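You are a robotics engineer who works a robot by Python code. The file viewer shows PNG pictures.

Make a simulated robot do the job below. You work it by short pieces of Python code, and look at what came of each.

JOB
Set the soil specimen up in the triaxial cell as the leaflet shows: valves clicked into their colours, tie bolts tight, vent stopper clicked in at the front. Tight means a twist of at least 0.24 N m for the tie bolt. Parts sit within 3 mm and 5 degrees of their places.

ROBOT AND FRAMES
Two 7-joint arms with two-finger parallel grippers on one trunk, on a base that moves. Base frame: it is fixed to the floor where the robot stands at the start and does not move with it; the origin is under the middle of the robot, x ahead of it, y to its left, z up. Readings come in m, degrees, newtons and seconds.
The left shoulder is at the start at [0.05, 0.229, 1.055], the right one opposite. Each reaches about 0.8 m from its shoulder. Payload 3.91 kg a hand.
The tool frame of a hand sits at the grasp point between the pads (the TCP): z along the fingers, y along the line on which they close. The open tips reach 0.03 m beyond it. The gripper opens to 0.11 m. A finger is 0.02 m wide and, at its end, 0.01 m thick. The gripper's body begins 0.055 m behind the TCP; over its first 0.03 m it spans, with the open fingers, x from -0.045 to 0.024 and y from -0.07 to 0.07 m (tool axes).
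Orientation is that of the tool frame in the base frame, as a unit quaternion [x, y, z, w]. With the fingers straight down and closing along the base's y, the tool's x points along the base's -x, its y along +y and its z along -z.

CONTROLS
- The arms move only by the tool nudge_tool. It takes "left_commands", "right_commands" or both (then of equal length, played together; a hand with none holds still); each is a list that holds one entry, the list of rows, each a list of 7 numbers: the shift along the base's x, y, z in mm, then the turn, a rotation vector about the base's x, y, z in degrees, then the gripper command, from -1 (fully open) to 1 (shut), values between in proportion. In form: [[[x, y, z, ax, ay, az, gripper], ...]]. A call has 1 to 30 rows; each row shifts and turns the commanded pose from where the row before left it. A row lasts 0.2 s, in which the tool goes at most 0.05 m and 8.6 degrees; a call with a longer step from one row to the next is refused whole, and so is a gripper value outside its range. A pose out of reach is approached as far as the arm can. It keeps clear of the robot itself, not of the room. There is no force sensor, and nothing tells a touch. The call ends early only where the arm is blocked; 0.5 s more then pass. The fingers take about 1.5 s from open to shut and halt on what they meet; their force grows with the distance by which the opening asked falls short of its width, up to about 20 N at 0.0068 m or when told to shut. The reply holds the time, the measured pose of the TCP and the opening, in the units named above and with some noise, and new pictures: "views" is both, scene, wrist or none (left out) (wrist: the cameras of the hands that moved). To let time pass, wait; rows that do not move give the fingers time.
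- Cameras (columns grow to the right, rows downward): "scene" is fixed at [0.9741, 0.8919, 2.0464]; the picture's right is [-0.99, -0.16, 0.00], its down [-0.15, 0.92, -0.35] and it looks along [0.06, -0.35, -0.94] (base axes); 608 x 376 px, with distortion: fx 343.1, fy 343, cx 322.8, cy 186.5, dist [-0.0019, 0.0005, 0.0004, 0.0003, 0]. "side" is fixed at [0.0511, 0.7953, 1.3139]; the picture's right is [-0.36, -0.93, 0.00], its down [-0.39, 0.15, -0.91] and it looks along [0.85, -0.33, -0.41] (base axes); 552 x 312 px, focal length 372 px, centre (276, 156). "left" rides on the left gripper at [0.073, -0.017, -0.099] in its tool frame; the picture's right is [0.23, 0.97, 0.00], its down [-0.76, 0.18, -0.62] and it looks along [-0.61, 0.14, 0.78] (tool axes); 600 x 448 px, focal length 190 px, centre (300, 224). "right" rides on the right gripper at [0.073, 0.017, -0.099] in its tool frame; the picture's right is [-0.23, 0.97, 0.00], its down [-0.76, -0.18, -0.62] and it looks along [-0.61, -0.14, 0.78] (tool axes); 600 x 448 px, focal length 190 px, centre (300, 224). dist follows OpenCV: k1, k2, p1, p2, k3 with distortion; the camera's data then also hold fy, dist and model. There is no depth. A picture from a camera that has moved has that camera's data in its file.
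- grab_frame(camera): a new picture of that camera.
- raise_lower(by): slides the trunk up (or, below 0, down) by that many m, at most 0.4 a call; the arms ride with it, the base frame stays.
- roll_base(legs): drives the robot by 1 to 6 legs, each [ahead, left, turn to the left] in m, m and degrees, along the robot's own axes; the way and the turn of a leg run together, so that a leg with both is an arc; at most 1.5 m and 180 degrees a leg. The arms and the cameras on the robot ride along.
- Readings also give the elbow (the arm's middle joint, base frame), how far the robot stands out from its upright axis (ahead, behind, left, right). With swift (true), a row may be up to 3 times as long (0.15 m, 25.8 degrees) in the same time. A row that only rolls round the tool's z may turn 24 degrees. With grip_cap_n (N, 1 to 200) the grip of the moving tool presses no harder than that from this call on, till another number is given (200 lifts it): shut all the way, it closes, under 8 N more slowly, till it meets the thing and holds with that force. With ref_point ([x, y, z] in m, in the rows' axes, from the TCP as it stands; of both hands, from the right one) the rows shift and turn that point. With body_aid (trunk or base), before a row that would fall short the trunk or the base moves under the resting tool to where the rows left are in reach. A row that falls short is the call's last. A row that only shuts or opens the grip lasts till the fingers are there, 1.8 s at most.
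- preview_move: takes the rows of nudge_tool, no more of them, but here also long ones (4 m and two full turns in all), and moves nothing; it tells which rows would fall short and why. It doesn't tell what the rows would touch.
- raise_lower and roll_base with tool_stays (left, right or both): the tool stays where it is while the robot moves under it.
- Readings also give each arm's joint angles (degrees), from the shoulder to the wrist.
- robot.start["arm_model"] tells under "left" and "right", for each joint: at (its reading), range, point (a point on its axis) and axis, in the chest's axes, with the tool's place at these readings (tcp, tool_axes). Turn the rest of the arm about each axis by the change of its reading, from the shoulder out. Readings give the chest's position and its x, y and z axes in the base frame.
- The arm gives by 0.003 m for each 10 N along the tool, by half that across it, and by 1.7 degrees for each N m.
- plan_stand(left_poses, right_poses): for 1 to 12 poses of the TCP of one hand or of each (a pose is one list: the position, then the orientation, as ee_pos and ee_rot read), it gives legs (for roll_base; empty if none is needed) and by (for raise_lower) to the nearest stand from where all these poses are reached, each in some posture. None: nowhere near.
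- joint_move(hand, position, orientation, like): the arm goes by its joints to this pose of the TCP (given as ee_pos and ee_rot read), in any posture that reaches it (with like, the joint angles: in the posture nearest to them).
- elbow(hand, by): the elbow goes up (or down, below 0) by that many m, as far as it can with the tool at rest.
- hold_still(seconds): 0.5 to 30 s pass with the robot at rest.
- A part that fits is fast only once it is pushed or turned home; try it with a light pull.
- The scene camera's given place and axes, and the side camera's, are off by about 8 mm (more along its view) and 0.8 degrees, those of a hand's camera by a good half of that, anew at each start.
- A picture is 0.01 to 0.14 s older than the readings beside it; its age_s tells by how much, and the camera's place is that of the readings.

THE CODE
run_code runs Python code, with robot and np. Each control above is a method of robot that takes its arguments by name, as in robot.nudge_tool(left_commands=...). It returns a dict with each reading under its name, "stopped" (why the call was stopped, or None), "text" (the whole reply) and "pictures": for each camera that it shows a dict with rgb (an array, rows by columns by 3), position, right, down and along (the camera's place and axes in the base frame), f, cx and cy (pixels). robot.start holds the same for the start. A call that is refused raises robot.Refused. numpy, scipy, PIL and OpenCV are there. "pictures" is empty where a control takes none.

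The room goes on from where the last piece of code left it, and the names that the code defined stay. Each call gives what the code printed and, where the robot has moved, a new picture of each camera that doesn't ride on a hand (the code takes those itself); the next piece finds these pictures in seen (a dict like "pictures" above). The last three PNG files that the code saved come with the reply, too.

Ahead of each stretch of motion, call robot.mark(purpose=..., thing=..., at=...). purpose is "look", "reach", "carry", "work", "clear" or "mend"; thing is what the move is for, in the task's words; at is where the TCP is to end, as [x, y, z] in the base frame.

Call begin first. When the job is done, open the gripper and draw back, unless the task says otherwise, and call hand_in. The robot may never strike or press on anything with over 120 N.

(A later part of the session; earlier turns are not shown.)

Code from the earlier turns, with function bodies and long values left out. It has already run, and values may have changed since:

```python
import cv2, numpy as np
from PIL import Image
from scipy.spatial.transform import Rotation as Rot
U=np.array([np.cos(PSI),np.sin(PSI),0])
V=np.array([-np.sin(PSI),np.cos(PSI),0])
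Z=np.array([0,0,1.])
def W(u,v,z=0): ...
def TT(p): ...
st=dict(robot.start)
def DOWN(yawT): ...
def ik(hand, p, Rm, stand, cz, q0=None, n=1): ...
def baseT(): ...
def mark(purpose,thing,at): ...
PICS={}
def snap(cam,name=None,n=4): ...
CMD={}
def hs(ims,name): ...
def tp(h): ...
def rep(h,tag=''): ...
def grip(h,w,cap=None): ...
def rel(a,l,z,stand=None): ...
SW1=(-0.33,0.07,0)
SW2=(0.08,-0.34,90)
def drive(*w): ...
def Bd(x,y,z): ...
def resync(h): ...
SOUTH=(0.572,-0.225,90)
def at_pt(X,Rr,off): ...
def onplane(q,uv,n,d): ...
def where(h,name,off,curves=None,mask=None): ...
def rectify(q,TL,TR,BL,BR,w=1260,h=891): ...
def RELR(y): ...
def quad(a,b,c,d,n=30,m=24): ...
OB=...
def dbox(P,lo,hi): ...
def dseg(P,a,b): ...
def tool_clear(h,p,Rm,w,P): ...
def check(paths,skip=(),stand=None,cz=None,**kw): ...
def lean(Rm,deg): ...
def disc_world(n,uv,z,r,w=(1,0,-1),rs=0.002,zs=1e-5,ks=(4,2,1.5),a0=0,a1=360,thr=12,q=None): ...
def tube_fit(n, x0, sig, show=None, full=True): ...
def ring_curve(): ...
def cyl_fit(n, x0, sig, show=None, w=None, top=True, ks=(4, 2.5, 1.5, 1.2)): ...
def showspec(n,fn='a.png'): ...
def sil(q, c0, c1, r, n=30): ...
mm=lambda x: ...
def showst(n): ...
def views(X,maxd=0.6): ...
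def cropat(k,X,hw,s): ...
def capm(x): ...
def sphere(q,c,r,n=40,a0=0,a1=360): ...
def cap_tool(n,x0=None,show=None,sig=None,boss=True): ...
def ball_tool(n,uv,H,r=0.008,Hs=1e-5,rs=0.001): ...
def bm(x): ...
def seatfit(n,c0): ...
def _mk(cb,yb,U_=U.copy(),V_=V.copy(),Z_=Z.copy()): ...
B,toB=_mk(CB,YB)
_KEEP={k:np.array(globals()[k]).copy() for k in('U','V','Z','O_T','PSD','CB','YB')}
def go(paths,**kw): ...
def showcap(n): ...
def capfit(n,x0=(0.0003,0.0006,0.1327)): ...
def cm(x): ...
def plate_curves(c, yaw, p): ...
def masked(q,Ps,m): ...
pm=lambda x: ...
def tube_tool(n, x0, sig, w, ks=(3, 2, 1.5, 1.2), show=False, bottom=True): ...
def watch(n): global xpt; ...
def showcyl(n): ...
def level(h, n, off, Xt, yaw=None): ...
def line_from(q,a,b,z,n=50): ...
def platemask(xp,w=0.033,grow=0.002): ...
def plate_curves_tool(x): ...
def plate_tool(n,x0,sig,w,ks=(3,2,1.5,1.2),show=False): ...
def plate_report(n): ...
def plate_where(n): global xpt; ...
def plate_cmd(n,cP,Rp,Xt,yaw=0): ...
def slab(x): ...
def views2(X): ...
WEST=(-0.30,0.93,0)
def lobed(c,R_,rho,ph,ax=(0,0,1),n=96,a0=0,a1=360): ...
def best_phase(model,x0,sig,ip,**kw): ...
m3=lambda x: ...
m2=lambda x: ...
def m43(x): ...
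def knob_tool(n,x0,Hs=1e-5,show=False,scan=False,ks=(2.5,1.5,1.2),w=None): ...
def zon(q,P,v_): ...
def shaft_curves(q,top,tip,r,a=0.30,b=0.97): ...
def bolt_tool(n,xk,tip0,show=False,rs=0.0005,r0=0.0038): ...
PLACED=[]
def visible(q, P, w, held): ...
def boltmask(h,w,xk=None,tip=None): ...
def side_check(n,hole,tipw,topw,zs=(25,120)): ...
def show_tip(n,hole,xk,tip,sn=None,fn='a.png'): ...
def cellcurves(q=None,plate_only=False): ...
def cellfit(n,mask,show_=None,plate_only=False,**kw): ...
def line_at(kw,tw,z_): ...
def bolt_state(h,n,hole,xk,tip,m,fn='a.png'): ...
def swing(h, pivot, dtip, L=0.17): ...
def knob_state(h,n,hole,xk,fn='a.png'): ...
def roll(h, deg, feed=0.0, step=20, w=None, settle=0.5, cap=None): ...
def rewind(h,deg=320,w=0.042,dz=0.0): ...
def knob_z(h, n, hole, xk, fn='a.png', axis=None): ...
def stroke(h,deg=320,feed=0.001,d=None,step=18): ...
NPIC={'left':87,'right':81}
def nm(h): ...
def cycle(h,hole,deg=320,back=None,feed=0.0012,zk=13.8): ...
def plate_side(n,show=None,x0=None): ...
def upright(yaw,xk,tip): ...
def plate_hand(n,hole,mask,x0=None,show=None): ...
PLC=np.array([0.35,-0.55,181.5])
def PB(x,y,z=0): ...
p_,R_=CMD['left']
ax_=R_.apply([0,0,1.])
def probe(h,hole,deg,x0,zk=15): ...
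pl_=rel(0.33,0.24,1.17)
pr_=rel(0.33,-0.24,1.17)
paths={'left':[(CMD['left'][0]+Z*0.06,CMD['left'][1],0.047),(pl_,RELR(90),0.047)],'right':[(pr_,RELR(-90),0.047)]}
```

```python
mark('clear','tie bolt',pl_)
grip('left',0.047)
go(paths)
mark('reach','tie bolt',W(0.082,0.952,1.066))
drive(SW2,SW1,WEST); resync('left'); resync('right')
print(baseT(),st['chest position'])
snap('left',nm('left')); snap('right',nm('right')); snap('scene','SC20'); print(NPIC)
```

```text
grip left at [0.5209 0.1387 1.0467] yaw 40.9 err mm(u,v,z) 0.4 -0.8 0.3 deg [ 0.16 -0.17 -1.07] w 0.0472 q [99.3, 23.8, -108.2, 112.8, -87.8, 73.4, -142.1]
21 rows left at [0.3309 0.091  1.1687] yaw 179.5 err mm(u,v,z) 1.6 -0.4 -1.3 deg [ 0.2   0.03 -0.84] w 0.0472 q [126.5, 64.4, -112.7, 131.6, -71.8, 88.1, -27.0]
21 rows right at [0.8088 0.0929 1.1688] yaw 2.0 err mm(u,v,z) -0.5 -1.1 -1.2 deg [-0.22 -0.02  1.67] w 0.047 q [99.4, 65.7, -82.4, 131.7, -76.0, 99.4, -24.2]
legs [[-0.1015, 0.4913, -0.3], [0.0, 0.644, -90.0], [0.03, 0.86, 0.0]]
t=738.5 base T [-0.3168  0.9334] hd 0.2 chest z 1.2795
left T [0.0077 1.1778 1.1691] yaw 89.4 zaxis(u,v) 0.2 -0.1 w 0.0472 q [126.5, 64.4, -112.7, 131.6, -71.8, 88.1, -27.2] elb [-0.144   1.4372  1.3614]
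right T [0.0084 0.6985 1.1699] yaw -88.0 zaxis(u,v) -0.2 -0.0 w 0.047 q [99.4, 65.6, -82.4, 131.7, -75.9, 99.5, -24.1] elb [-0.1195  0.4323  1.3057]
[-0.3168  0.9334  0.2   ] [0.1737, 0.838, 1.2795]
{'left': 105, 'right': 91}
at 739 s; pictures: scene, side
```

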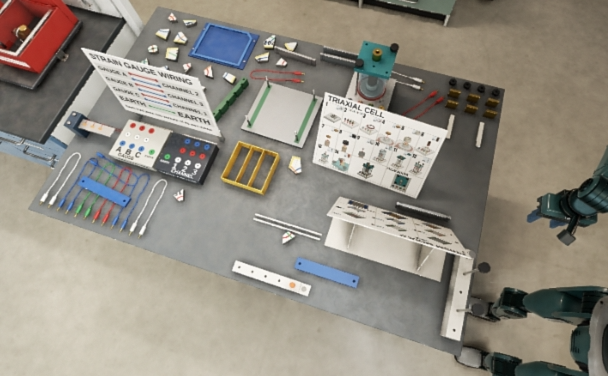

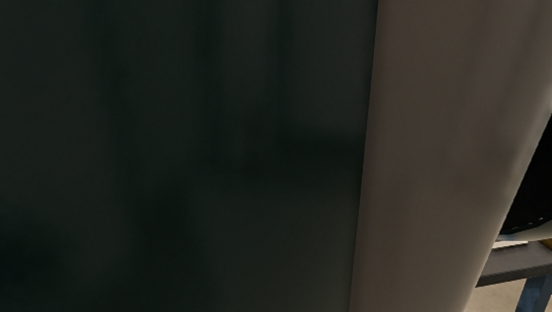

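```python
k1_=W(0.0821,0.8312,1.0154); k3_=W(0.0821,0.9519,1.016)
for y_ in(-90,-45,0):
    print(y_); check({'right':[(k1_+Z*0.12-U*0.02,DOWN(y_),0.047),(k1_+Z*0.05,DOWN(y_)),(k1_+Z*0.014,DOWN(y_))]},skip=('knob1','knob2','knob4'))
check({'left':[(k3_+Z*0.12-U*0.02,DOWN(90),0.047),(k3_+Z*0.05,DOWN(90)),(k3_+Z*0.014,DOWN(90))]},skip=('knob3','knob2','knob4'))
hs([PICS['l104']['rgb'],PICS['r90']['rgb']],'a.png')
```

```text
-90
right ik err 0 end q [ 86.  35. -96. 112. -97.  83. -12.] elbow [-0.001  0.545  1.258] [((np.float64(0.014), 2.4), ('leaf2', 'finger')), ((np.float64(0.02), 3.0), ('leaf2', 'body')), ((np.float64(0.055), 3.0), ('leaf2', 'wrist'))]
-45
right ik err 0 end q [ 84.  35. -95. 112. -97.  84. -57.] elbow [-0.002  0.544  1.251] [((np.float64(0.02), 3.0), ('leaf2', 'body')), ((np.float64(0.029), 3.0), ('leaf2', 'finger')), ((np.float64(0.055), 3.0), ('leaf2', 'wrist'))]
0
right ik err 0 end q [  82.   35.  -93.  112.  -98.   86. -103.] elbow [-0.003  0.544  1.244] [((np.float64(0.022), 3.0), ('leaf2', 'body')), ((np.float64(0.044), 2.4), ('leaf2', 'finger')), ((np.float64(0.055), 3.0), ('leaf2', 'wrist'))]
left ik err 0 end q [ 103.   14. -115.  103.  -82.   66.   -7.] elbow [0.031 1.223 1.339] []
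at 739 s; pictures: a.png
```

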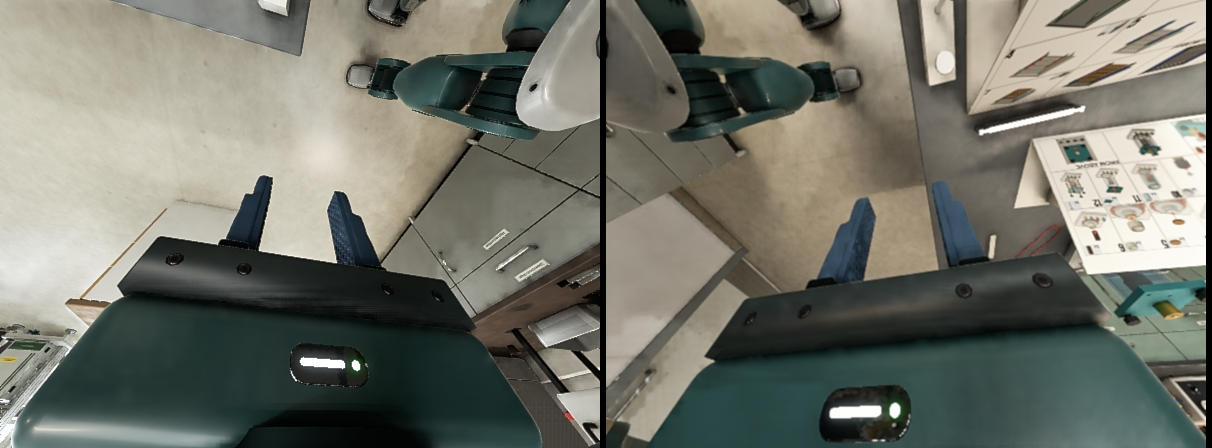

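```python
Rtl_=Rot.from_rotvec(np.cross(-Z,(U*0.0125+V*0.0125-Z)/np.linalg.norm(U*0.0125+V*0.0125-Z)))
Rr1_=Rtl_*DOWN(-45); Rl3_=Rtl_*DOWN(90)
mark('reach','tie bolt',k1_+Z*0.014)
go({'right':[(k1_+Z*0.11-U*0.015-V*0.01,Rr1_,0.047),(k1_+Z*0.05,Rr1_)]},settle=0.5)
n=nm('right'); snap('right',n,6)
p_,R_=tp('right'); x0_=R_.inv().apply(k1_-p_); print(x0_)
xk_,im_=knob_tool(n,np.r_[x0_,0.4],Hs=0.002,show=True,scan=True,ks=(5,3,2,1.5,1.2))
Image.fromarray(im_).save('a.png'); Image.fromarray(PICS[n]['rgb'].astype(np.uint8)).save('b.png')
```

```text
9 rows right at [0.0808 0.8303 1.0636] yaw -42.7 err mm(u,v,z) -1.3 -0.9 -1.8 deg [-0.24  0.01  2.25] w 0.047 q [86.3, 36.5, -90.8, 114.1, -94.5, 87.9, -59.0]
[-0.0002  0.0008  0.0482]
scores [(np.float64(0.329), np.float64(24.1)), (np.float64(0.331), np.float64(24.0)), (np.float64(0.332), np.float64(24.1)), (np.float64(0.332), np.float64(24.1))]
r91 knob [-1.29  0.57 48.27] phase 24.1
at 741 s; pictures: scene, side, a.png, b.png
```

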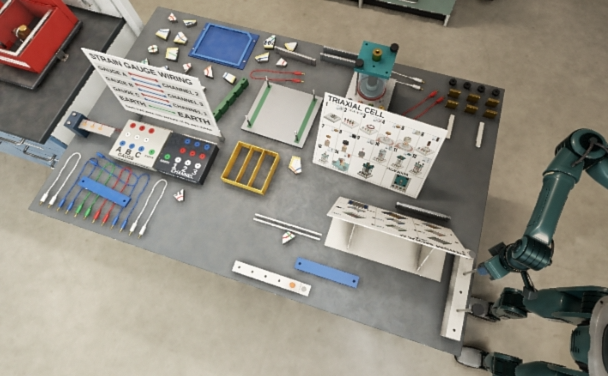

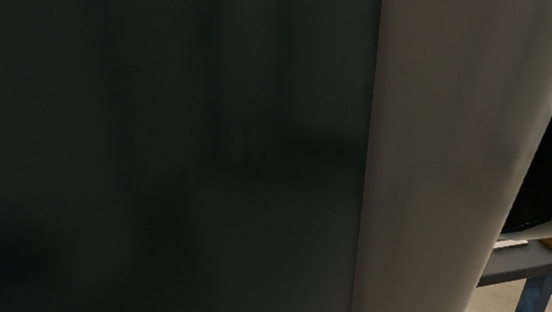

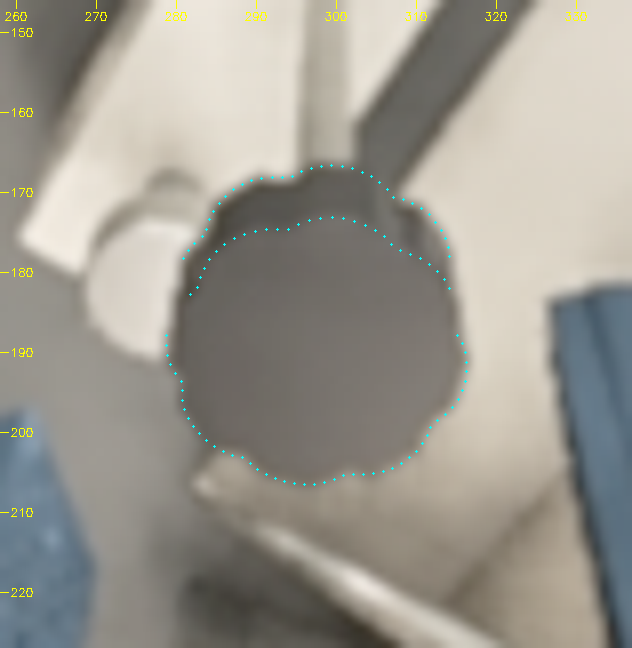

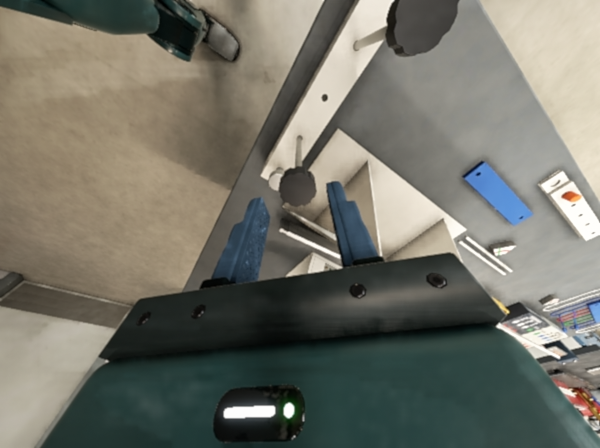

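```python
p_,R_=tp('right'); tgt_=p_+R_.apply(xk_[:3]-[0,0,0.0145]); e_=p_-CMD['right'][0]
go({'right':[(tgt_-e_*np.array([.6,.6,.6]),Rr1_)]},v=0.025,settle=0.5)
n=nm('right'); snap('right',n,6)
xk_,im_=knob_tool(n,np.r_[0,0,0.0145,xk_[3]],Hs=0.002,show=True,scan=True)
Image.fromarray(im_).save('a.png')
```

```text
3 rows right at [0.081  0.831  1.0303] yaw -42.8 err mm(u,v,z) -2.4 0.3 -0.6 deg [-0.19  0.02  2.19] w 0.047 q [82.8, 36.3, -93.1, 113.1, -98.8, 84.9, -59.4]
scores [(np.float64(0.367), np.float64(24.3)), (np.float64(0.369), np.float64(24.2)), (np.float64(0.37), np.float64(24.2)), (np.float64(0.371), np.float64(24.3))]
r92 knob [-0.16  0.97 14.54] phase 24.3
at 743 s; pictures: scene, side, a.png
```

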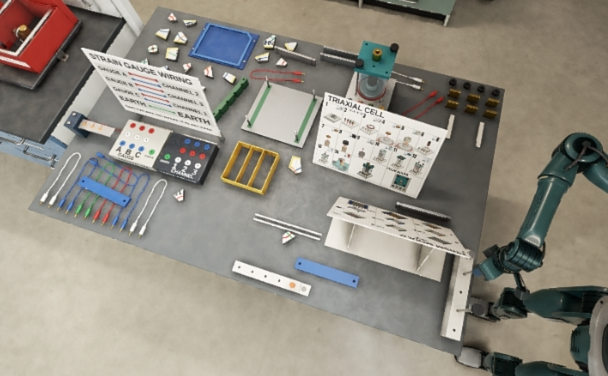

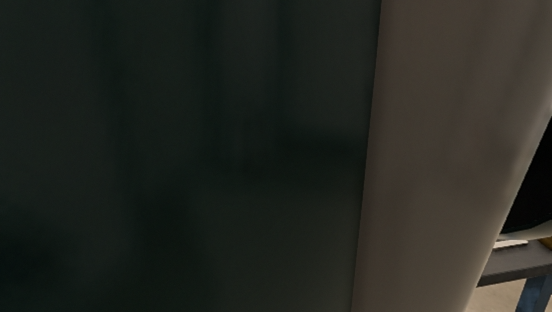

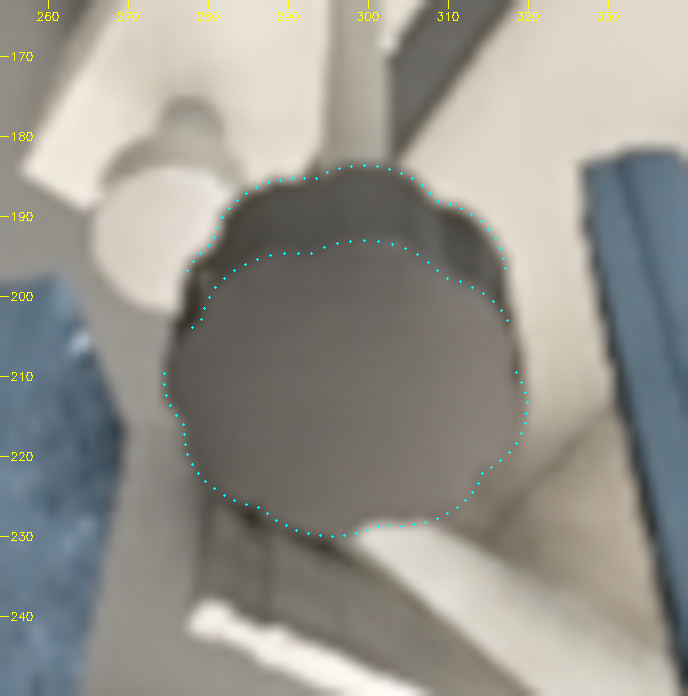

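```python
grip('right',0.0,cap=200)
mark('carry','tie bolt',rel(0.33,-0.25,1.26))
p_=CMD['right'][0]; ax_=-Rr1_.apply([0,0,1.])
go({'right':[(p_+ax_*0.07,Rr1_)]},v=0.022)
mark('reach','tie bolt',k3_+Z*0.0145)
paths={'right':[(p_+ax_*0.13-U*0.012,Rr1_),(rel(0.33,-0.25,1.26),RELR(-90))],'left':[(k3_+Z*0.11-U*0.015+V*0.03,Rl3_,0.047),(k3_+Z*0.05,Rl3_)]}
go(paths,delay={'left':4},settle=0.5,rad=0.04)
n=nm('right'); snap('right',n,6); xkR,im1_=knob_tool(n,xk_,Hs=0.002,show=True,scan=True); tipR,im2_=bolt_tool(n,xkR,[0,0],show=True)
n=nm('left'); snap('left',n,6)
p_,R_=tp('left'); x0_=R_.inv().apply(k3_-p_); print(x0_)
xk_,im_=knob_tool(n,np.r_[x0_,0.4],Hs=0.002,show=True,scan=True,ks=(5,3,2,1.5,1.2))
hs([im1_,im2_,im_],'a.png')
```

```text
grip right at [0.0809 0.831  1.0304] yaw -42.8 err mm(u,v,z) -2.5 0.3 -0.5 deg [-0.2   0.02  2.19] w 0.0307 q [82.8, 36.3, -93.1, 113.1, -98.7, 84.9, -59.4]
5 rows right at [0.0809 0.8291 1.1004] yaw -42.9 err mm(u,v,z) -1.5 -0.7 -0.5 deg [-0.2  -0.04  2.09] w 0.0307 q [89.4, 36.7, -87.4, 114.3, -90.1, 91.6, -59.2]
12 rows right at [0.0135 0.6822 1.2586] yaw -87.9 err mm(u,v,z) -0.7 -2.2 -1.4 deg [0.04 0.04 1.91] w 0.0307 q [109.2, 63.8, -76.1, 123.2, -64.5, 110.4, -26.6]
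12 rows left at [0.0837 0.9521 1.0641] yaw 89.5 err mm(u,v,z) 1.6 0.2 -1.9 deg [ 0.12 -0.02 -0.55] w 0.0472 q [106.6, 14.7, -113.1, 103.6, -78.8, 69.3, -7.3]
scores [(np.float64(0.251), np.float64(24.7)), (np.float64(0.251), np.float64(24.7)), (np.float64(0.254), np.float64(24.8)), (np.float64(0.255), np.float64(24.7))]
r93 knob [-1.24 -0.58 16.71] phase 24.7
r93 tip [  1.2    2.15 229.71] r 3.95 lean x,y [0.66 0.73]
[0.0009 0.0022 0.048 ]
scores [(np.float64(0.218), np.float64(22.0)), (np.float64(0.218), np.float64(21.9)), (np.float64(0.219), np.float64(22.0)), (np.float64(0.597), np.float64(1.4))]
l105 knob [ 1.82  1.74 49.35] phase 22.0
at 748 s; pictures: scene, side, a.png
```

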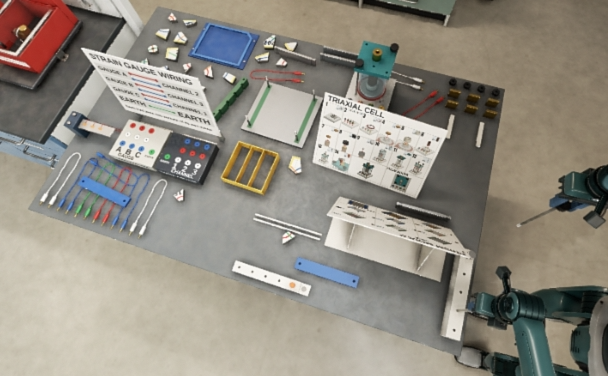

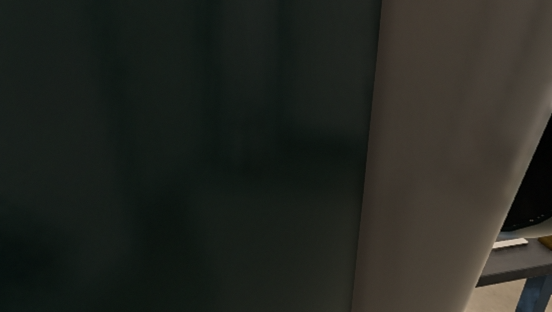

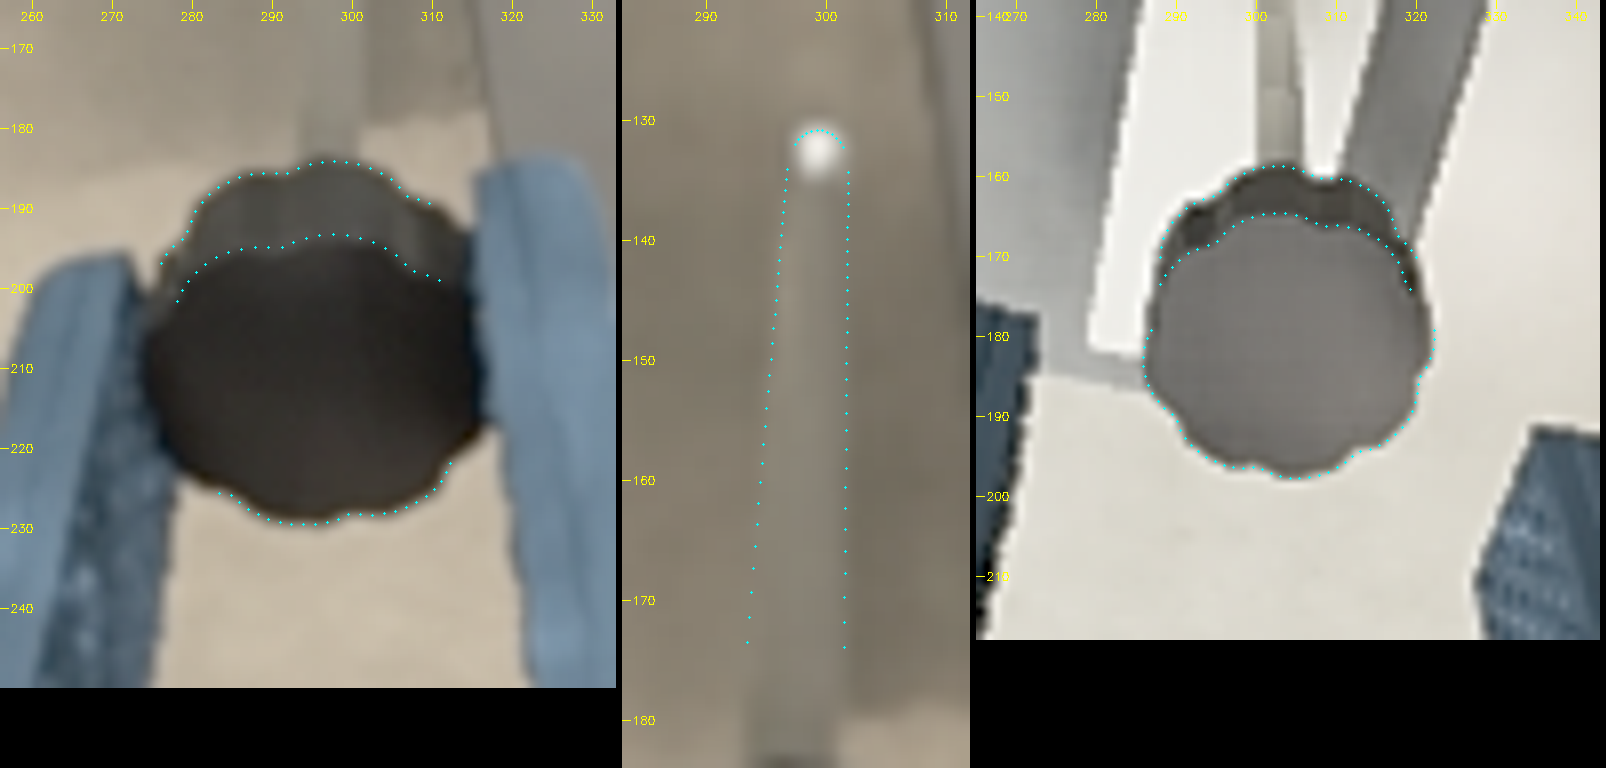

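```python
p_,R_=tp('left'); tgt_=p_+R_.apply(xk_[:3]-[0,0,0.0145]); e_=p_-CMD['left'][0]
go({'left':[(tgt_-e_*np.array([.7,.7,.6]),Rl3_)]},v=0.025,settle=0.5)
n=nm('left'); snap('left',n,6)
xk_,im_=knob_tool(n,np.r_[0,0,0.0145,xk_[3]],Hs=0.002,show=True,scan=True)
Image.fromarray(im_).save('a.png')
```

```text
3 rows left at [0.0801 0.9519 1.0308] yaw 89.4 err mm(u,v,z) -1.2 1.2 0.4 deg [ 0.13 -0.04 -0.56] w 0.0472 q [103.0, 13.5, -115.6, 102.9, -82.7, 66.4, -5.8]
scores [(np.float64(0.201), np.float64(22.0)), (np.float64(0.202), np.float64(22.0)), (np.float64(0.203), np.float64(22.0)), (np.float64(0.626), np.float64(1.3))]
l106 knob [ 0.6  -0.25 14.02] phase 22.0
at 749 s; pictures: scene, side, a.png
```

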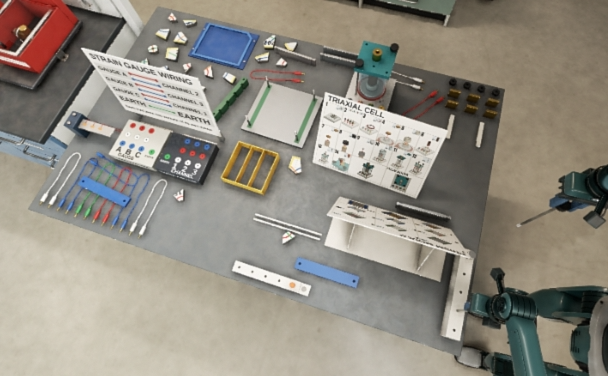

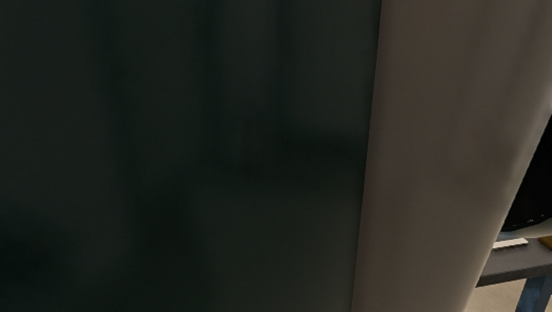

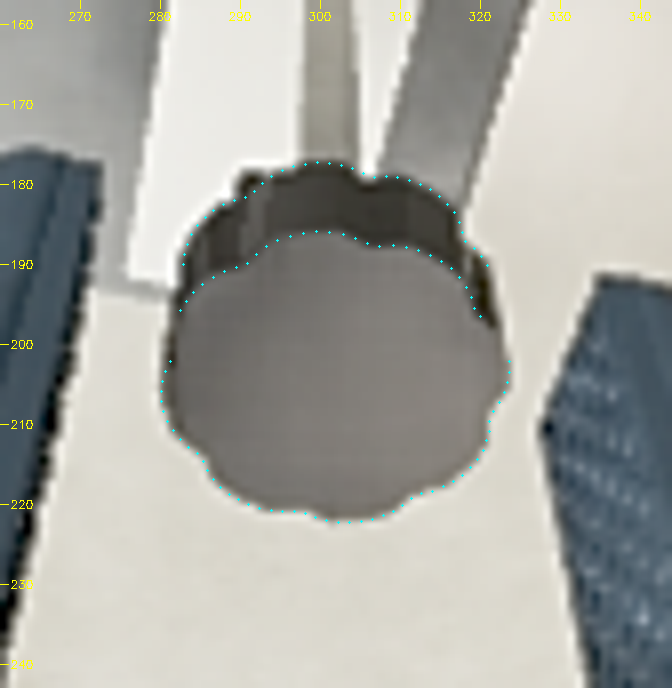

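```python
grip('left',0.0,cap=200)
mark('carry','tie bolt',rel(0.33,0.25,1.26))
p_=CMD['left'][0]; ax_=-Rl3_.apply([0,0,1.])
go({'left':[(p_+ax_*0.07,Rl3_)]},v=0.022)
go({'left':[(p_+ax_*0.11-U*0.01,Rl3_),(rel(0.33,0.25,1.26),RELR(90))]},settle=0.5,rad=0.04)
n=nm('left'); snap('left',n,6); xkL,im1_=knob_tool(n,xk_,Hs=0.002,show=True,scan=True); tipL,im2_=bolt_tool(n,xkL,[0,0],show=True)
hs([im1_,im2_],'a.png')
```

```text
grip left at [0.0811 0.9519 1.0291] yaw 89.1 err mm(u,v,z) -0.1 1.2 -1.2 deg [ 0.14 -0.02 -0.95] w 0.031 q [103.0, 13.5, -115.5, 102.9, -82.8, 66.4, -6.3]
5 rows left at [0.0799 0.9503 1.099 ] yaw 89.0 err mm(u,v,z) -0.5 0.6 -1.4 deg [ 0.12 -0.05 -0.96] w 0.031 q [109.2, 15.7, -109.4, 103.9, -75.6, 73.3, -8.4]
9 rows left at [0.0134 1.184  1.2594] yaw 89.4 err mm(u,v,z) 1.1 -0.4 -0.6 deg [ 0.02 -0.39 -0.78] w 0.031 q [131.8, 62.5, -102.3, 122.5, -60.7, 100.7, -30.2]
scores [(np.float64(0.226), np.float64(21.3)), (np.float64(0.227), np.float64(21.4)), (np.float64(0.228), np.float64(21.3)), (np.float64(0.229), np.float64(21.3))]
l107 knob [ 0.24  0.16 14.48] phase 21.3
l107 tip [  1.23  -0.49 227.48] r 3.54 lean x,y [ 0.27 -0.17]
at 754 s; pictures: scene, side, a.png
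```

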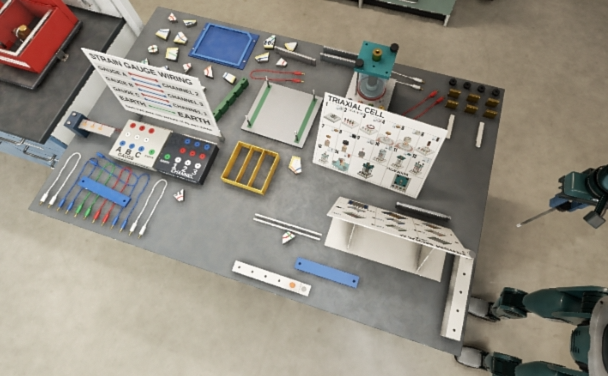

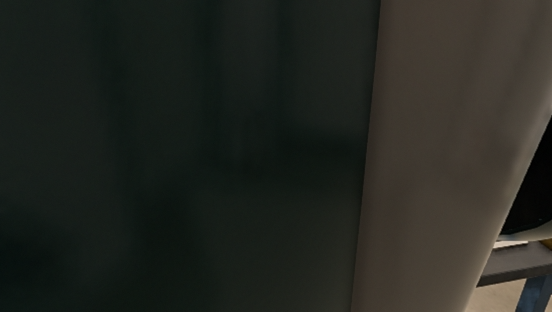

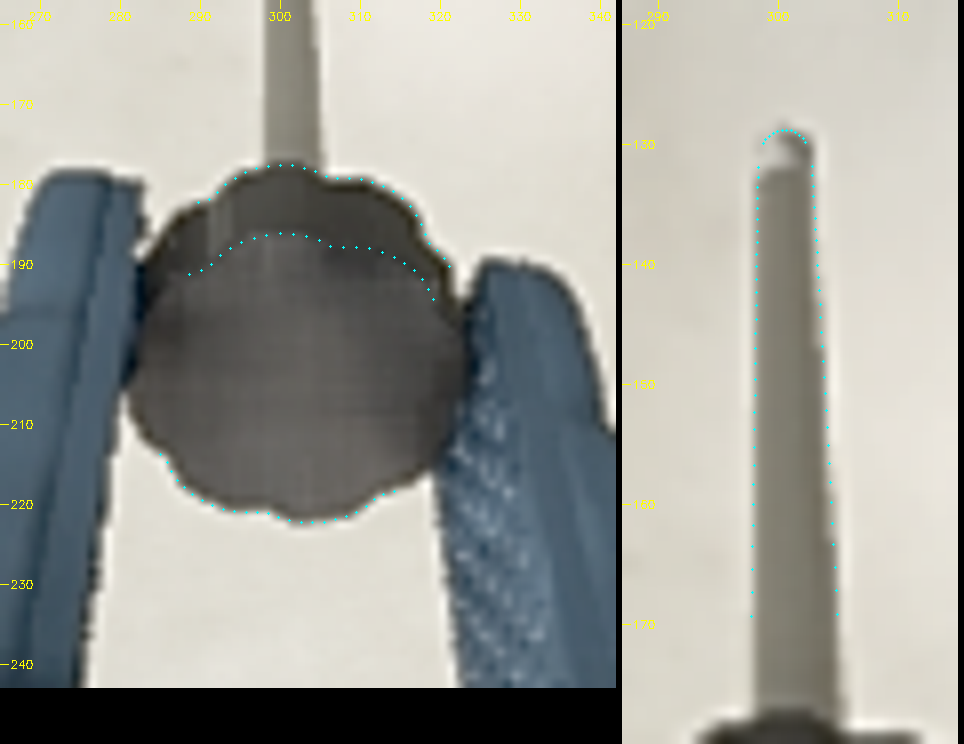

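```python
mark('carry','tie bolt',B(-52,52,415))
drive(SW1,SW2,SOUTH); resync('left'); resync('right')
snap('side','S18'); xs_=plate_side('S18')
nl=nm('left'); snap('left',nl,6); nr=nm('right'); snap('right',nr,6)
xkL2,im1_=knob_tool(nl,xkL,Hs=0.0005,show=True); tipL2,im2_=bolt_tool(nl,xkL2,tipL,show=True)
xkR2,im3_=knob_tool(nr,xkR,Hs=0.0005,show=True); tipR2,im4_=bolt_tool(nr,xkR2,tipR,show=True)
hs([im1_,im2_,im3_,im4_],'a.png')
```

```text
legs [[-0.0148, -0.8632, -0.2], [0.0, -0.644, 90.0], [0.115, -0.492, 0.0]]
t=772.6 base T [ 0.578  -0.2452] hd 89.3 chest z 1.2797
left T [0.3361 0.092  1.2594] yaw 178.3 zaxis(u,v) -0.0 0.3 w 0.031 q [131.8, 62.5, -102.3, 122.5, -60.7, 100.7, -30.2] elb [ 0.0882 -0.066   1.3822]
right T [0.8365 0.0817 1.2594] yaw 1.3 zaxis(u,v) -0.1 -0.1 w 0.0307 q [109.3, 63.6, -76.0, 122.9, -64.3, 110.6, -26.6] elb [ 1.0804 -0.0532  1.3376]
S18 plate shift [0.89 0.59 0.01] tilt about u,v [ 0.06 -0.45]
l108 knob [ 0.44  0.22 14.31] phase 21.5
l108 tip [  1.35  -0.61 227.31] r 3.80 lean x,y [ 0.24 -0.22]
r94 knob [-1.42 -0.54 17.02] phase 24.3
r94 tip [ -3.04   0.16 230.02] r 3.22 lean x,y [-0.43  0.19]
at 773 s; pictures: scene, side, a.png
```

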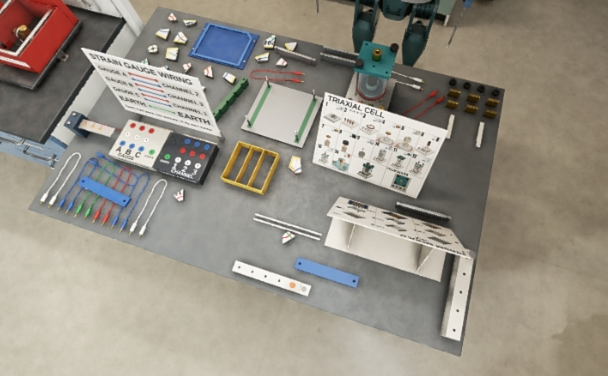

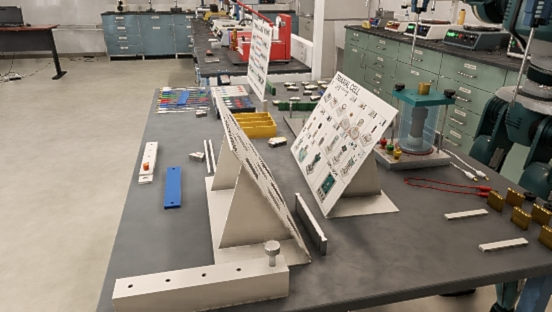

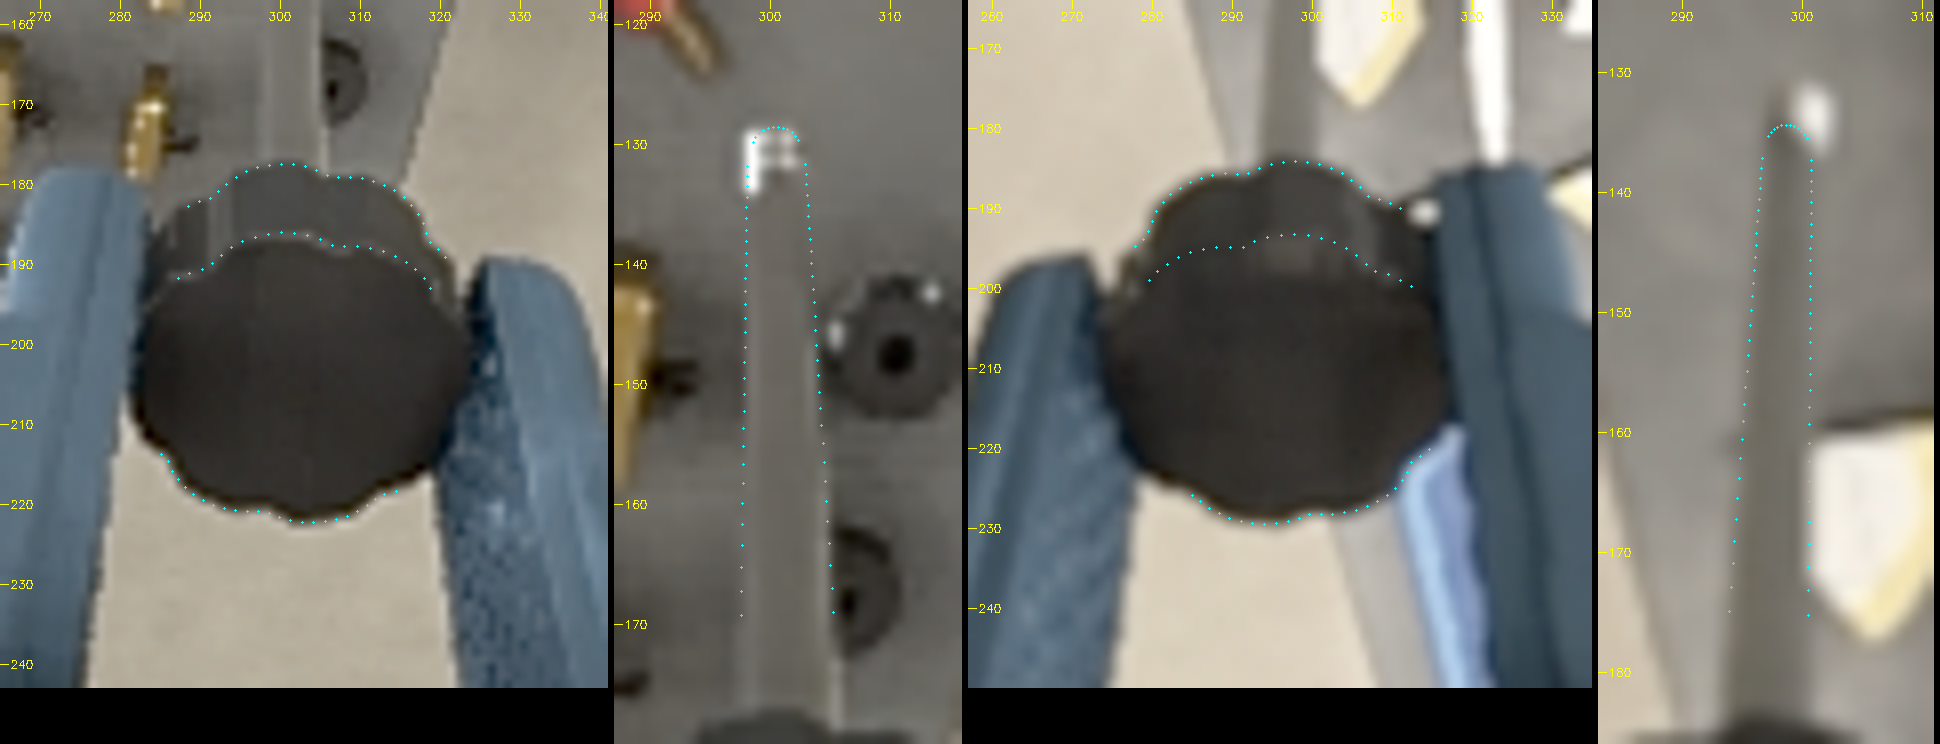

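```python
xkL=(xkL+xkL2)/2; tipL=(tipL+tipL2)/2; mBL=boltmask('left',0.031,xkL,tipL)
for y_ in(340,350,360):
    Rn_=upright(y_,xkL,tipL); pn_=at_pt(PB(-52,52,6),Rn_,tipL); p0_=CMD['left'][0]; pm_=(p0_+pn_)/2; pm_[2]=1.262
    paths={'left':[(pm_,DOWN((178+y_)/2)),(pn_+Z*0.018,Rn_),(pn_,Rn_)]}
    check(paths,skip=('knob1','knob2','knob3','knob4'))
    q_=st['left_joint angles']
    for w_ in paths['left'][:1]+[(pn_-Z*0.19,Rn_)]: q_=ik('left',w_[0],w_[1],baseT(),st['chest position'][2],q_)[0]
    print(y_,'at the bottom',q_)
```

```text
left ik err 0 end q [ 131.   14. -123.   82.  -47.   79.  122.] elbow [0.294 0.045 1.473] []
340 at the bottom [ 115.   11. -133.   88.  -59.   57.  129.]
left ik err 0 end q [ 132.   13. -125.   82.  -45.   78.  131.] elbow [0.297 0.041 1.478] []
350 at the bottom [ 117.    9. -137.   88.  -55.   54.  137.]
left ik err 0 end q [ 133.   13. -127.   82.  -43.   77.  140.] elbow [0.3   0.039 1.481] []
360 at the bottom [ 119.    7. -139.   88.  -51.   52.  145.]
at 773 s; pictures: none, as the robot has not moved
```

```python
y_=370; Rn_=upright(y_,xkL,tipL); pn_=at_pt(PB(-52,52,7),Rn_,tipL); p0_=CMD['left'][0]; pm_=(p0_+pn_)/2+V*0.01; pm_[2]=1.262
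mark('carry','tie bolt',at_pt(B(-52,52,-5),Rn_,tipL))
go({'left':[(pm_,DOWN(270)),(pn_+Z*0.016,Rn_),(pn_,Rn_)]},settle=0.5,wv=8.3,rad=0.012)
n=nm('left'); snap('left',n,6); snap('side','S19')
xp_,PBf=plate_hand(n,(-52,52),mBL,show='b.png')
pf,Rf=cellfit(n,mBL); tipL2,im2_=bolt_tool(n,xkL,tipL,show=True)
print('tip',toB(pf+Rf.apply(tipL)).round(2),'knob',toB(pf+Rf.apply(xkL[:3])).round(2),'hole',toB(PB(-52,52)).round(2),toB(PBf(*toB(PB(-52,52))[:2]-PLC[:2])).round(2))
show_tip(n,(-52,52),xkL,tipL,'S19')
```

```text
25 rows left at [0.5192 0.2382 1.243 ] yaw 9.0 err mm(u,v,z) -0.6 -1.8 0.5 deg [-0.19 -0.17 -1.  ] w 0.031 q [135.1, 12.2, -128.7, 82.3, -41.3, 76.5, 147.9]
l109 TCP in base frame [-53.11  45.52 415.66] tilt(u,v) 0.51 0.16 yaw 8.87 | read [-53.3  46.9 419.6] n 260 med px 0.07
  plate shift [ 0.54 -0.33 -1.03] turn about u,v,z [ 0.03  0.   -0.84]
l109 TCP in base frame [-53.92  46.21 416.15] tilt(u,v) 0.61 0.06 yaw 8.98 | read [-53.3  46.9 419.6] n 457 med px 0.14
l109 tip [  1.07  -0.53 227.39] r 3.51 lean x,y [ 0.2  -0.19]
tip [-52.7   45.72 188.76] knob [-54.13  46.36 401.76] hole [-52.42  50.67 181.5 ] [-51.11  51.11 180.5 ]
at 778 s; pictures: scene, side, b.png, a.png
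```

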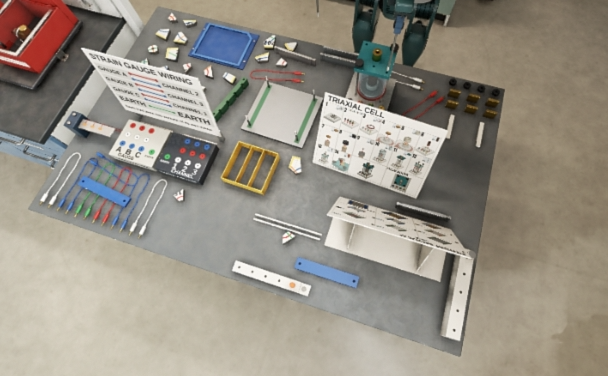

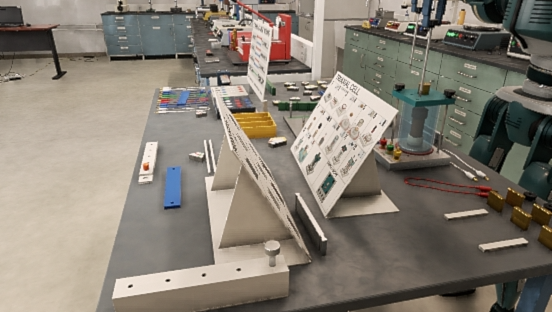

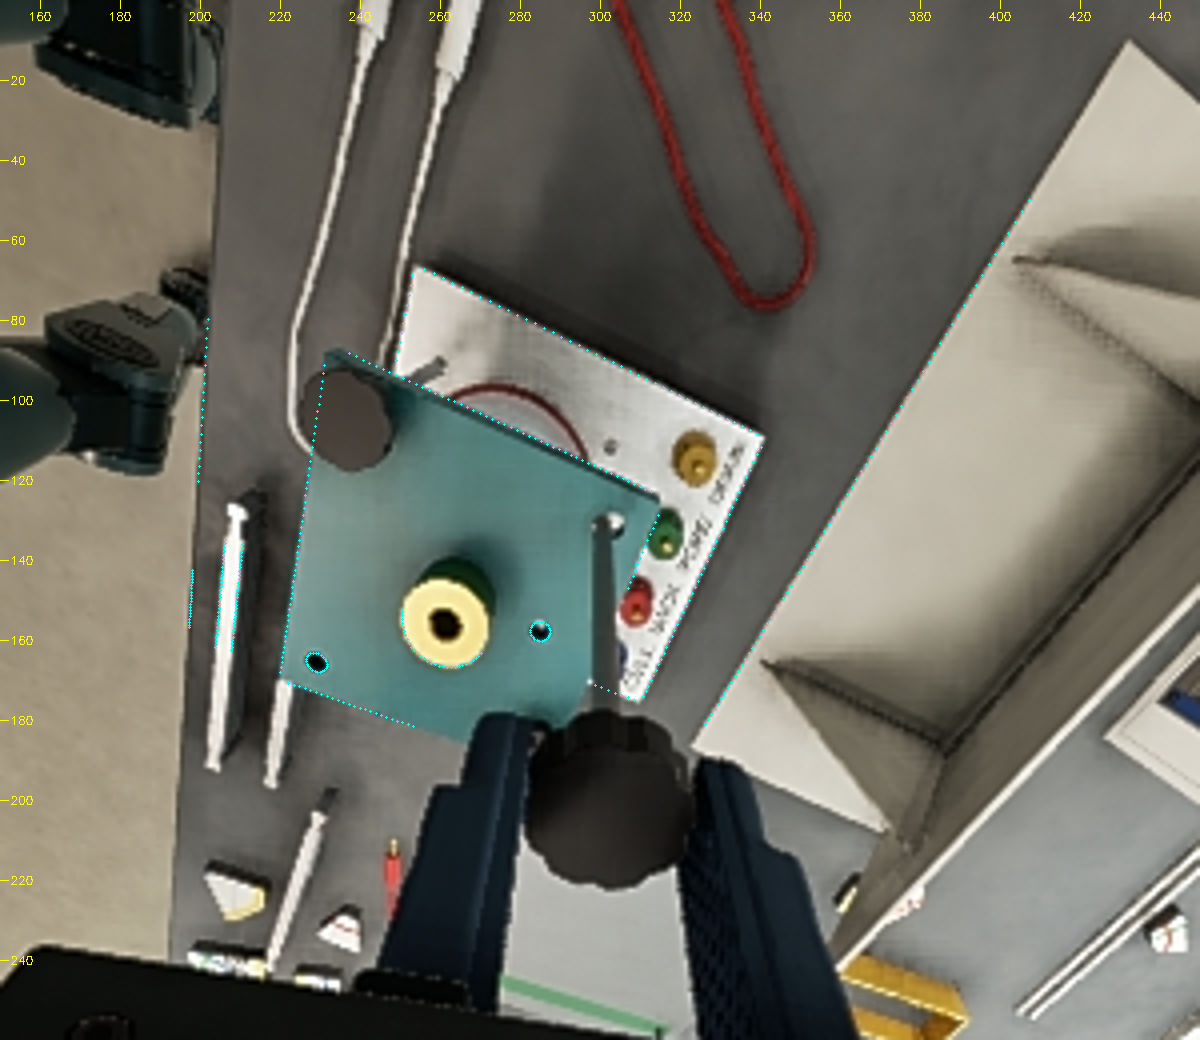

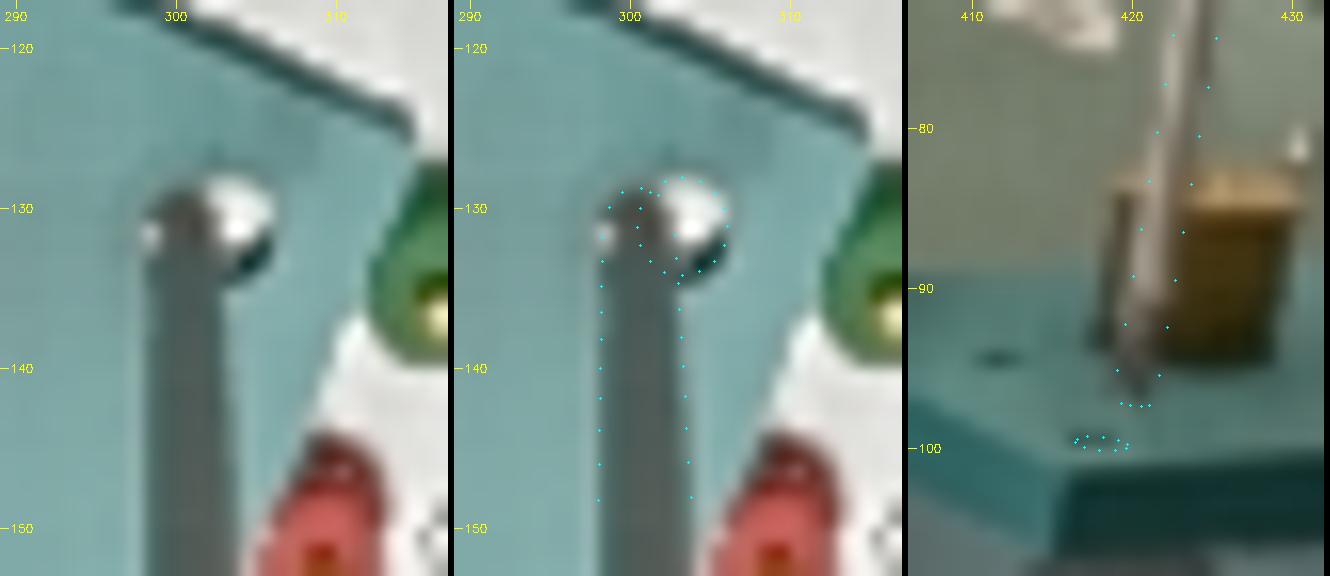

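```python
print(list(_KEEP))
PLC=np.array([0.6,-0.6,181.0]); PLY=np.radians(0.05)
pf,Rf=cellfit('l109',mBL); tipL=(tipL+tipL2)/2
def over_hole(h,n,hole,xk,tip,ztip,gain=1.0,tiltgain=1.0):
    # new commanded pose that stands the bolt upright with its tip ztip over the plate's hole
    pf,Rf=PICS[n]['ftcp']; tw=pf+Rf.apply(tip); kw=pf+Rf.apply(xk[:3]); a=(tw-kw)/np.linalg.norm(tw-kw)
    want=B(*hole,0)-PB(*hole,-8); want/=np.linalg.norm(want)
    Rd=Rot.from_rotvec(np.cross(a,want)*tiltgain); d=PB(*hole,ztip)-tw
    print('tip off (x,y,z mm)',(toB(tw)-toB(PB(*hole))).round(2),'lean',np.degrees([a@U,a@V]).round(2),'want',np.degrees([want@U,want@V]).round(2))
    p,Rr_=CMD[h]; return p+(Rd.apply(pf-tw)-(pf-tw))+d*gain,Rd*Rr_
pn_,Rn_=over_hole('left','l109',(-52,52),xkL,tipL,4.0)
print(toB(pn_)-toB(CMD['left'][0]))
go({'left':[(pn_,Rn_)]},settle=0.5)
n=nm('left'); snap('left',n,6); snap('side','S20'); pf,Rf=cellfit(n,mBL); over_hole('left',n,(-52,52),xkL,tipL,0)
show_tip(n,(-52,52),xkL,tipL,'S20')
```

```text
['U', 'V', 'Z', 'O_T', 'PSD', 'CB', 'YB']
l109 TCP in base frame [-53.54  45.99 415.8 ] tilt(u,v) 0.56 0.10 yaw 8.88 | read [-53.3  46.9 419.6] n 458 med px 0.09
tip off (x,y,z mm) [-0.94 -5.69  7.4 ] lean [ 0.37 -0.13] want [-0.18  0.21]
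[ 3.1408  4.3275 -3.4042]
2 rows left at [0.5228 0.2421 1.2395] yaw 8.9 err mm(u,v,z) -0.2 -2.3 0.4 deg [-0.23  0.01 -1.07] w 0.031 q [134.3, 11.1, -128.9, 81.1, -41.7, 76.4, 147.9]
l110 TCP in base frame [-50.54  51.04 411.28] tilt(u,v) 0.01 0.43 yaw 8.90 | read [-49.7  50.8 416.1] n 457 med px 0.09
tip off (x,y,z mm) [-0.15  0.69  2.89] lean [-0.19  0.2 ] want [-0.18  0.21]
at 780 s; pictures: scene, side, a.png
```

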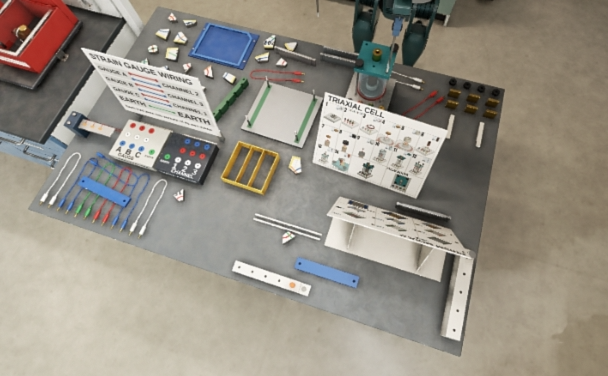

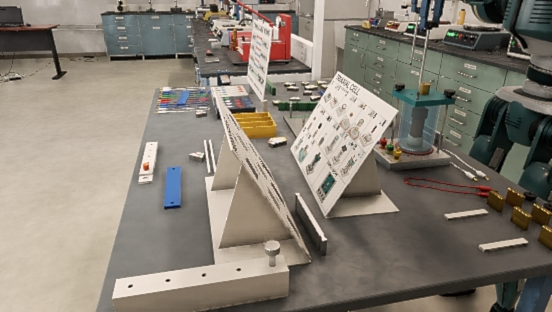

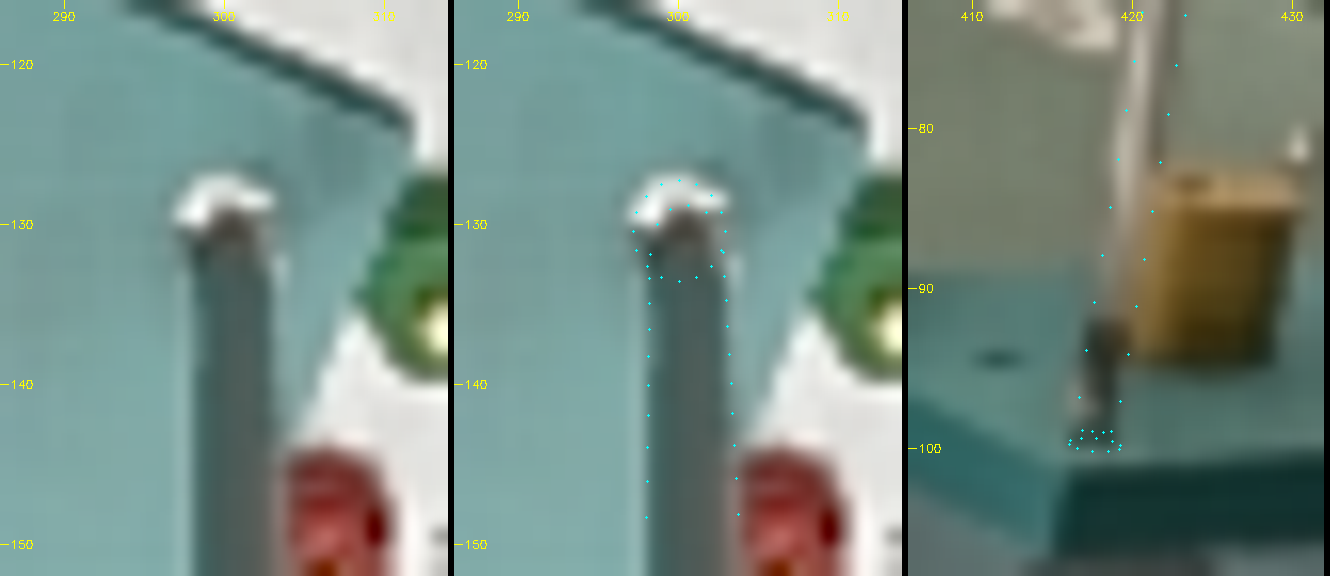

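```python
p_,R_=CMD['left']
go({'left':[(p_+Bd(0.1,-0.7,-1),R_),(p_+Bd(0.1,-0.7,-11),R_)]},v=0.012,settle=0.5,rad=0.001)
n=nm('left'); snap('left',n,6); snap('side','S21'); pf,Rf=cellfit(n,mBL); over_hole('left',n,(-52,52),xkL,tipL,0)
knob_tool(n,xkL,Hs=0.002); print(st['chest axes'][2])
show_tip(n,(-52,52),xkL,tipL,'S21')
```

```text
3 rows left at [0.5227 0.2427 1.2275] yaw 9.1 err mm(u,v,z) -0.4 -1.0 -0.6 deg [-0.18 -0.04 -0.94] w 0.031 q [133.6, 11.1, -129.3, 82.2, -42.3, 74.8, 148.5]
l111 TCP in base frame [-49.83  50.65 400.51] tilt(u,v) -0.00 0.41 yaw 8.90 | read [-49.8  51.4 404. ] n 455 med px 0.09
tip off (x,y,z mm) [ 0.52  0.22 -7.89] lean [-0.2   0.18] want [-0.18  0.21]
l111 knob [ 0.43  0.22 14.17] phase 21.1
[0.0001, 0.0001, 1.0]
at 781 s; pictures: scene, side, a.png
```

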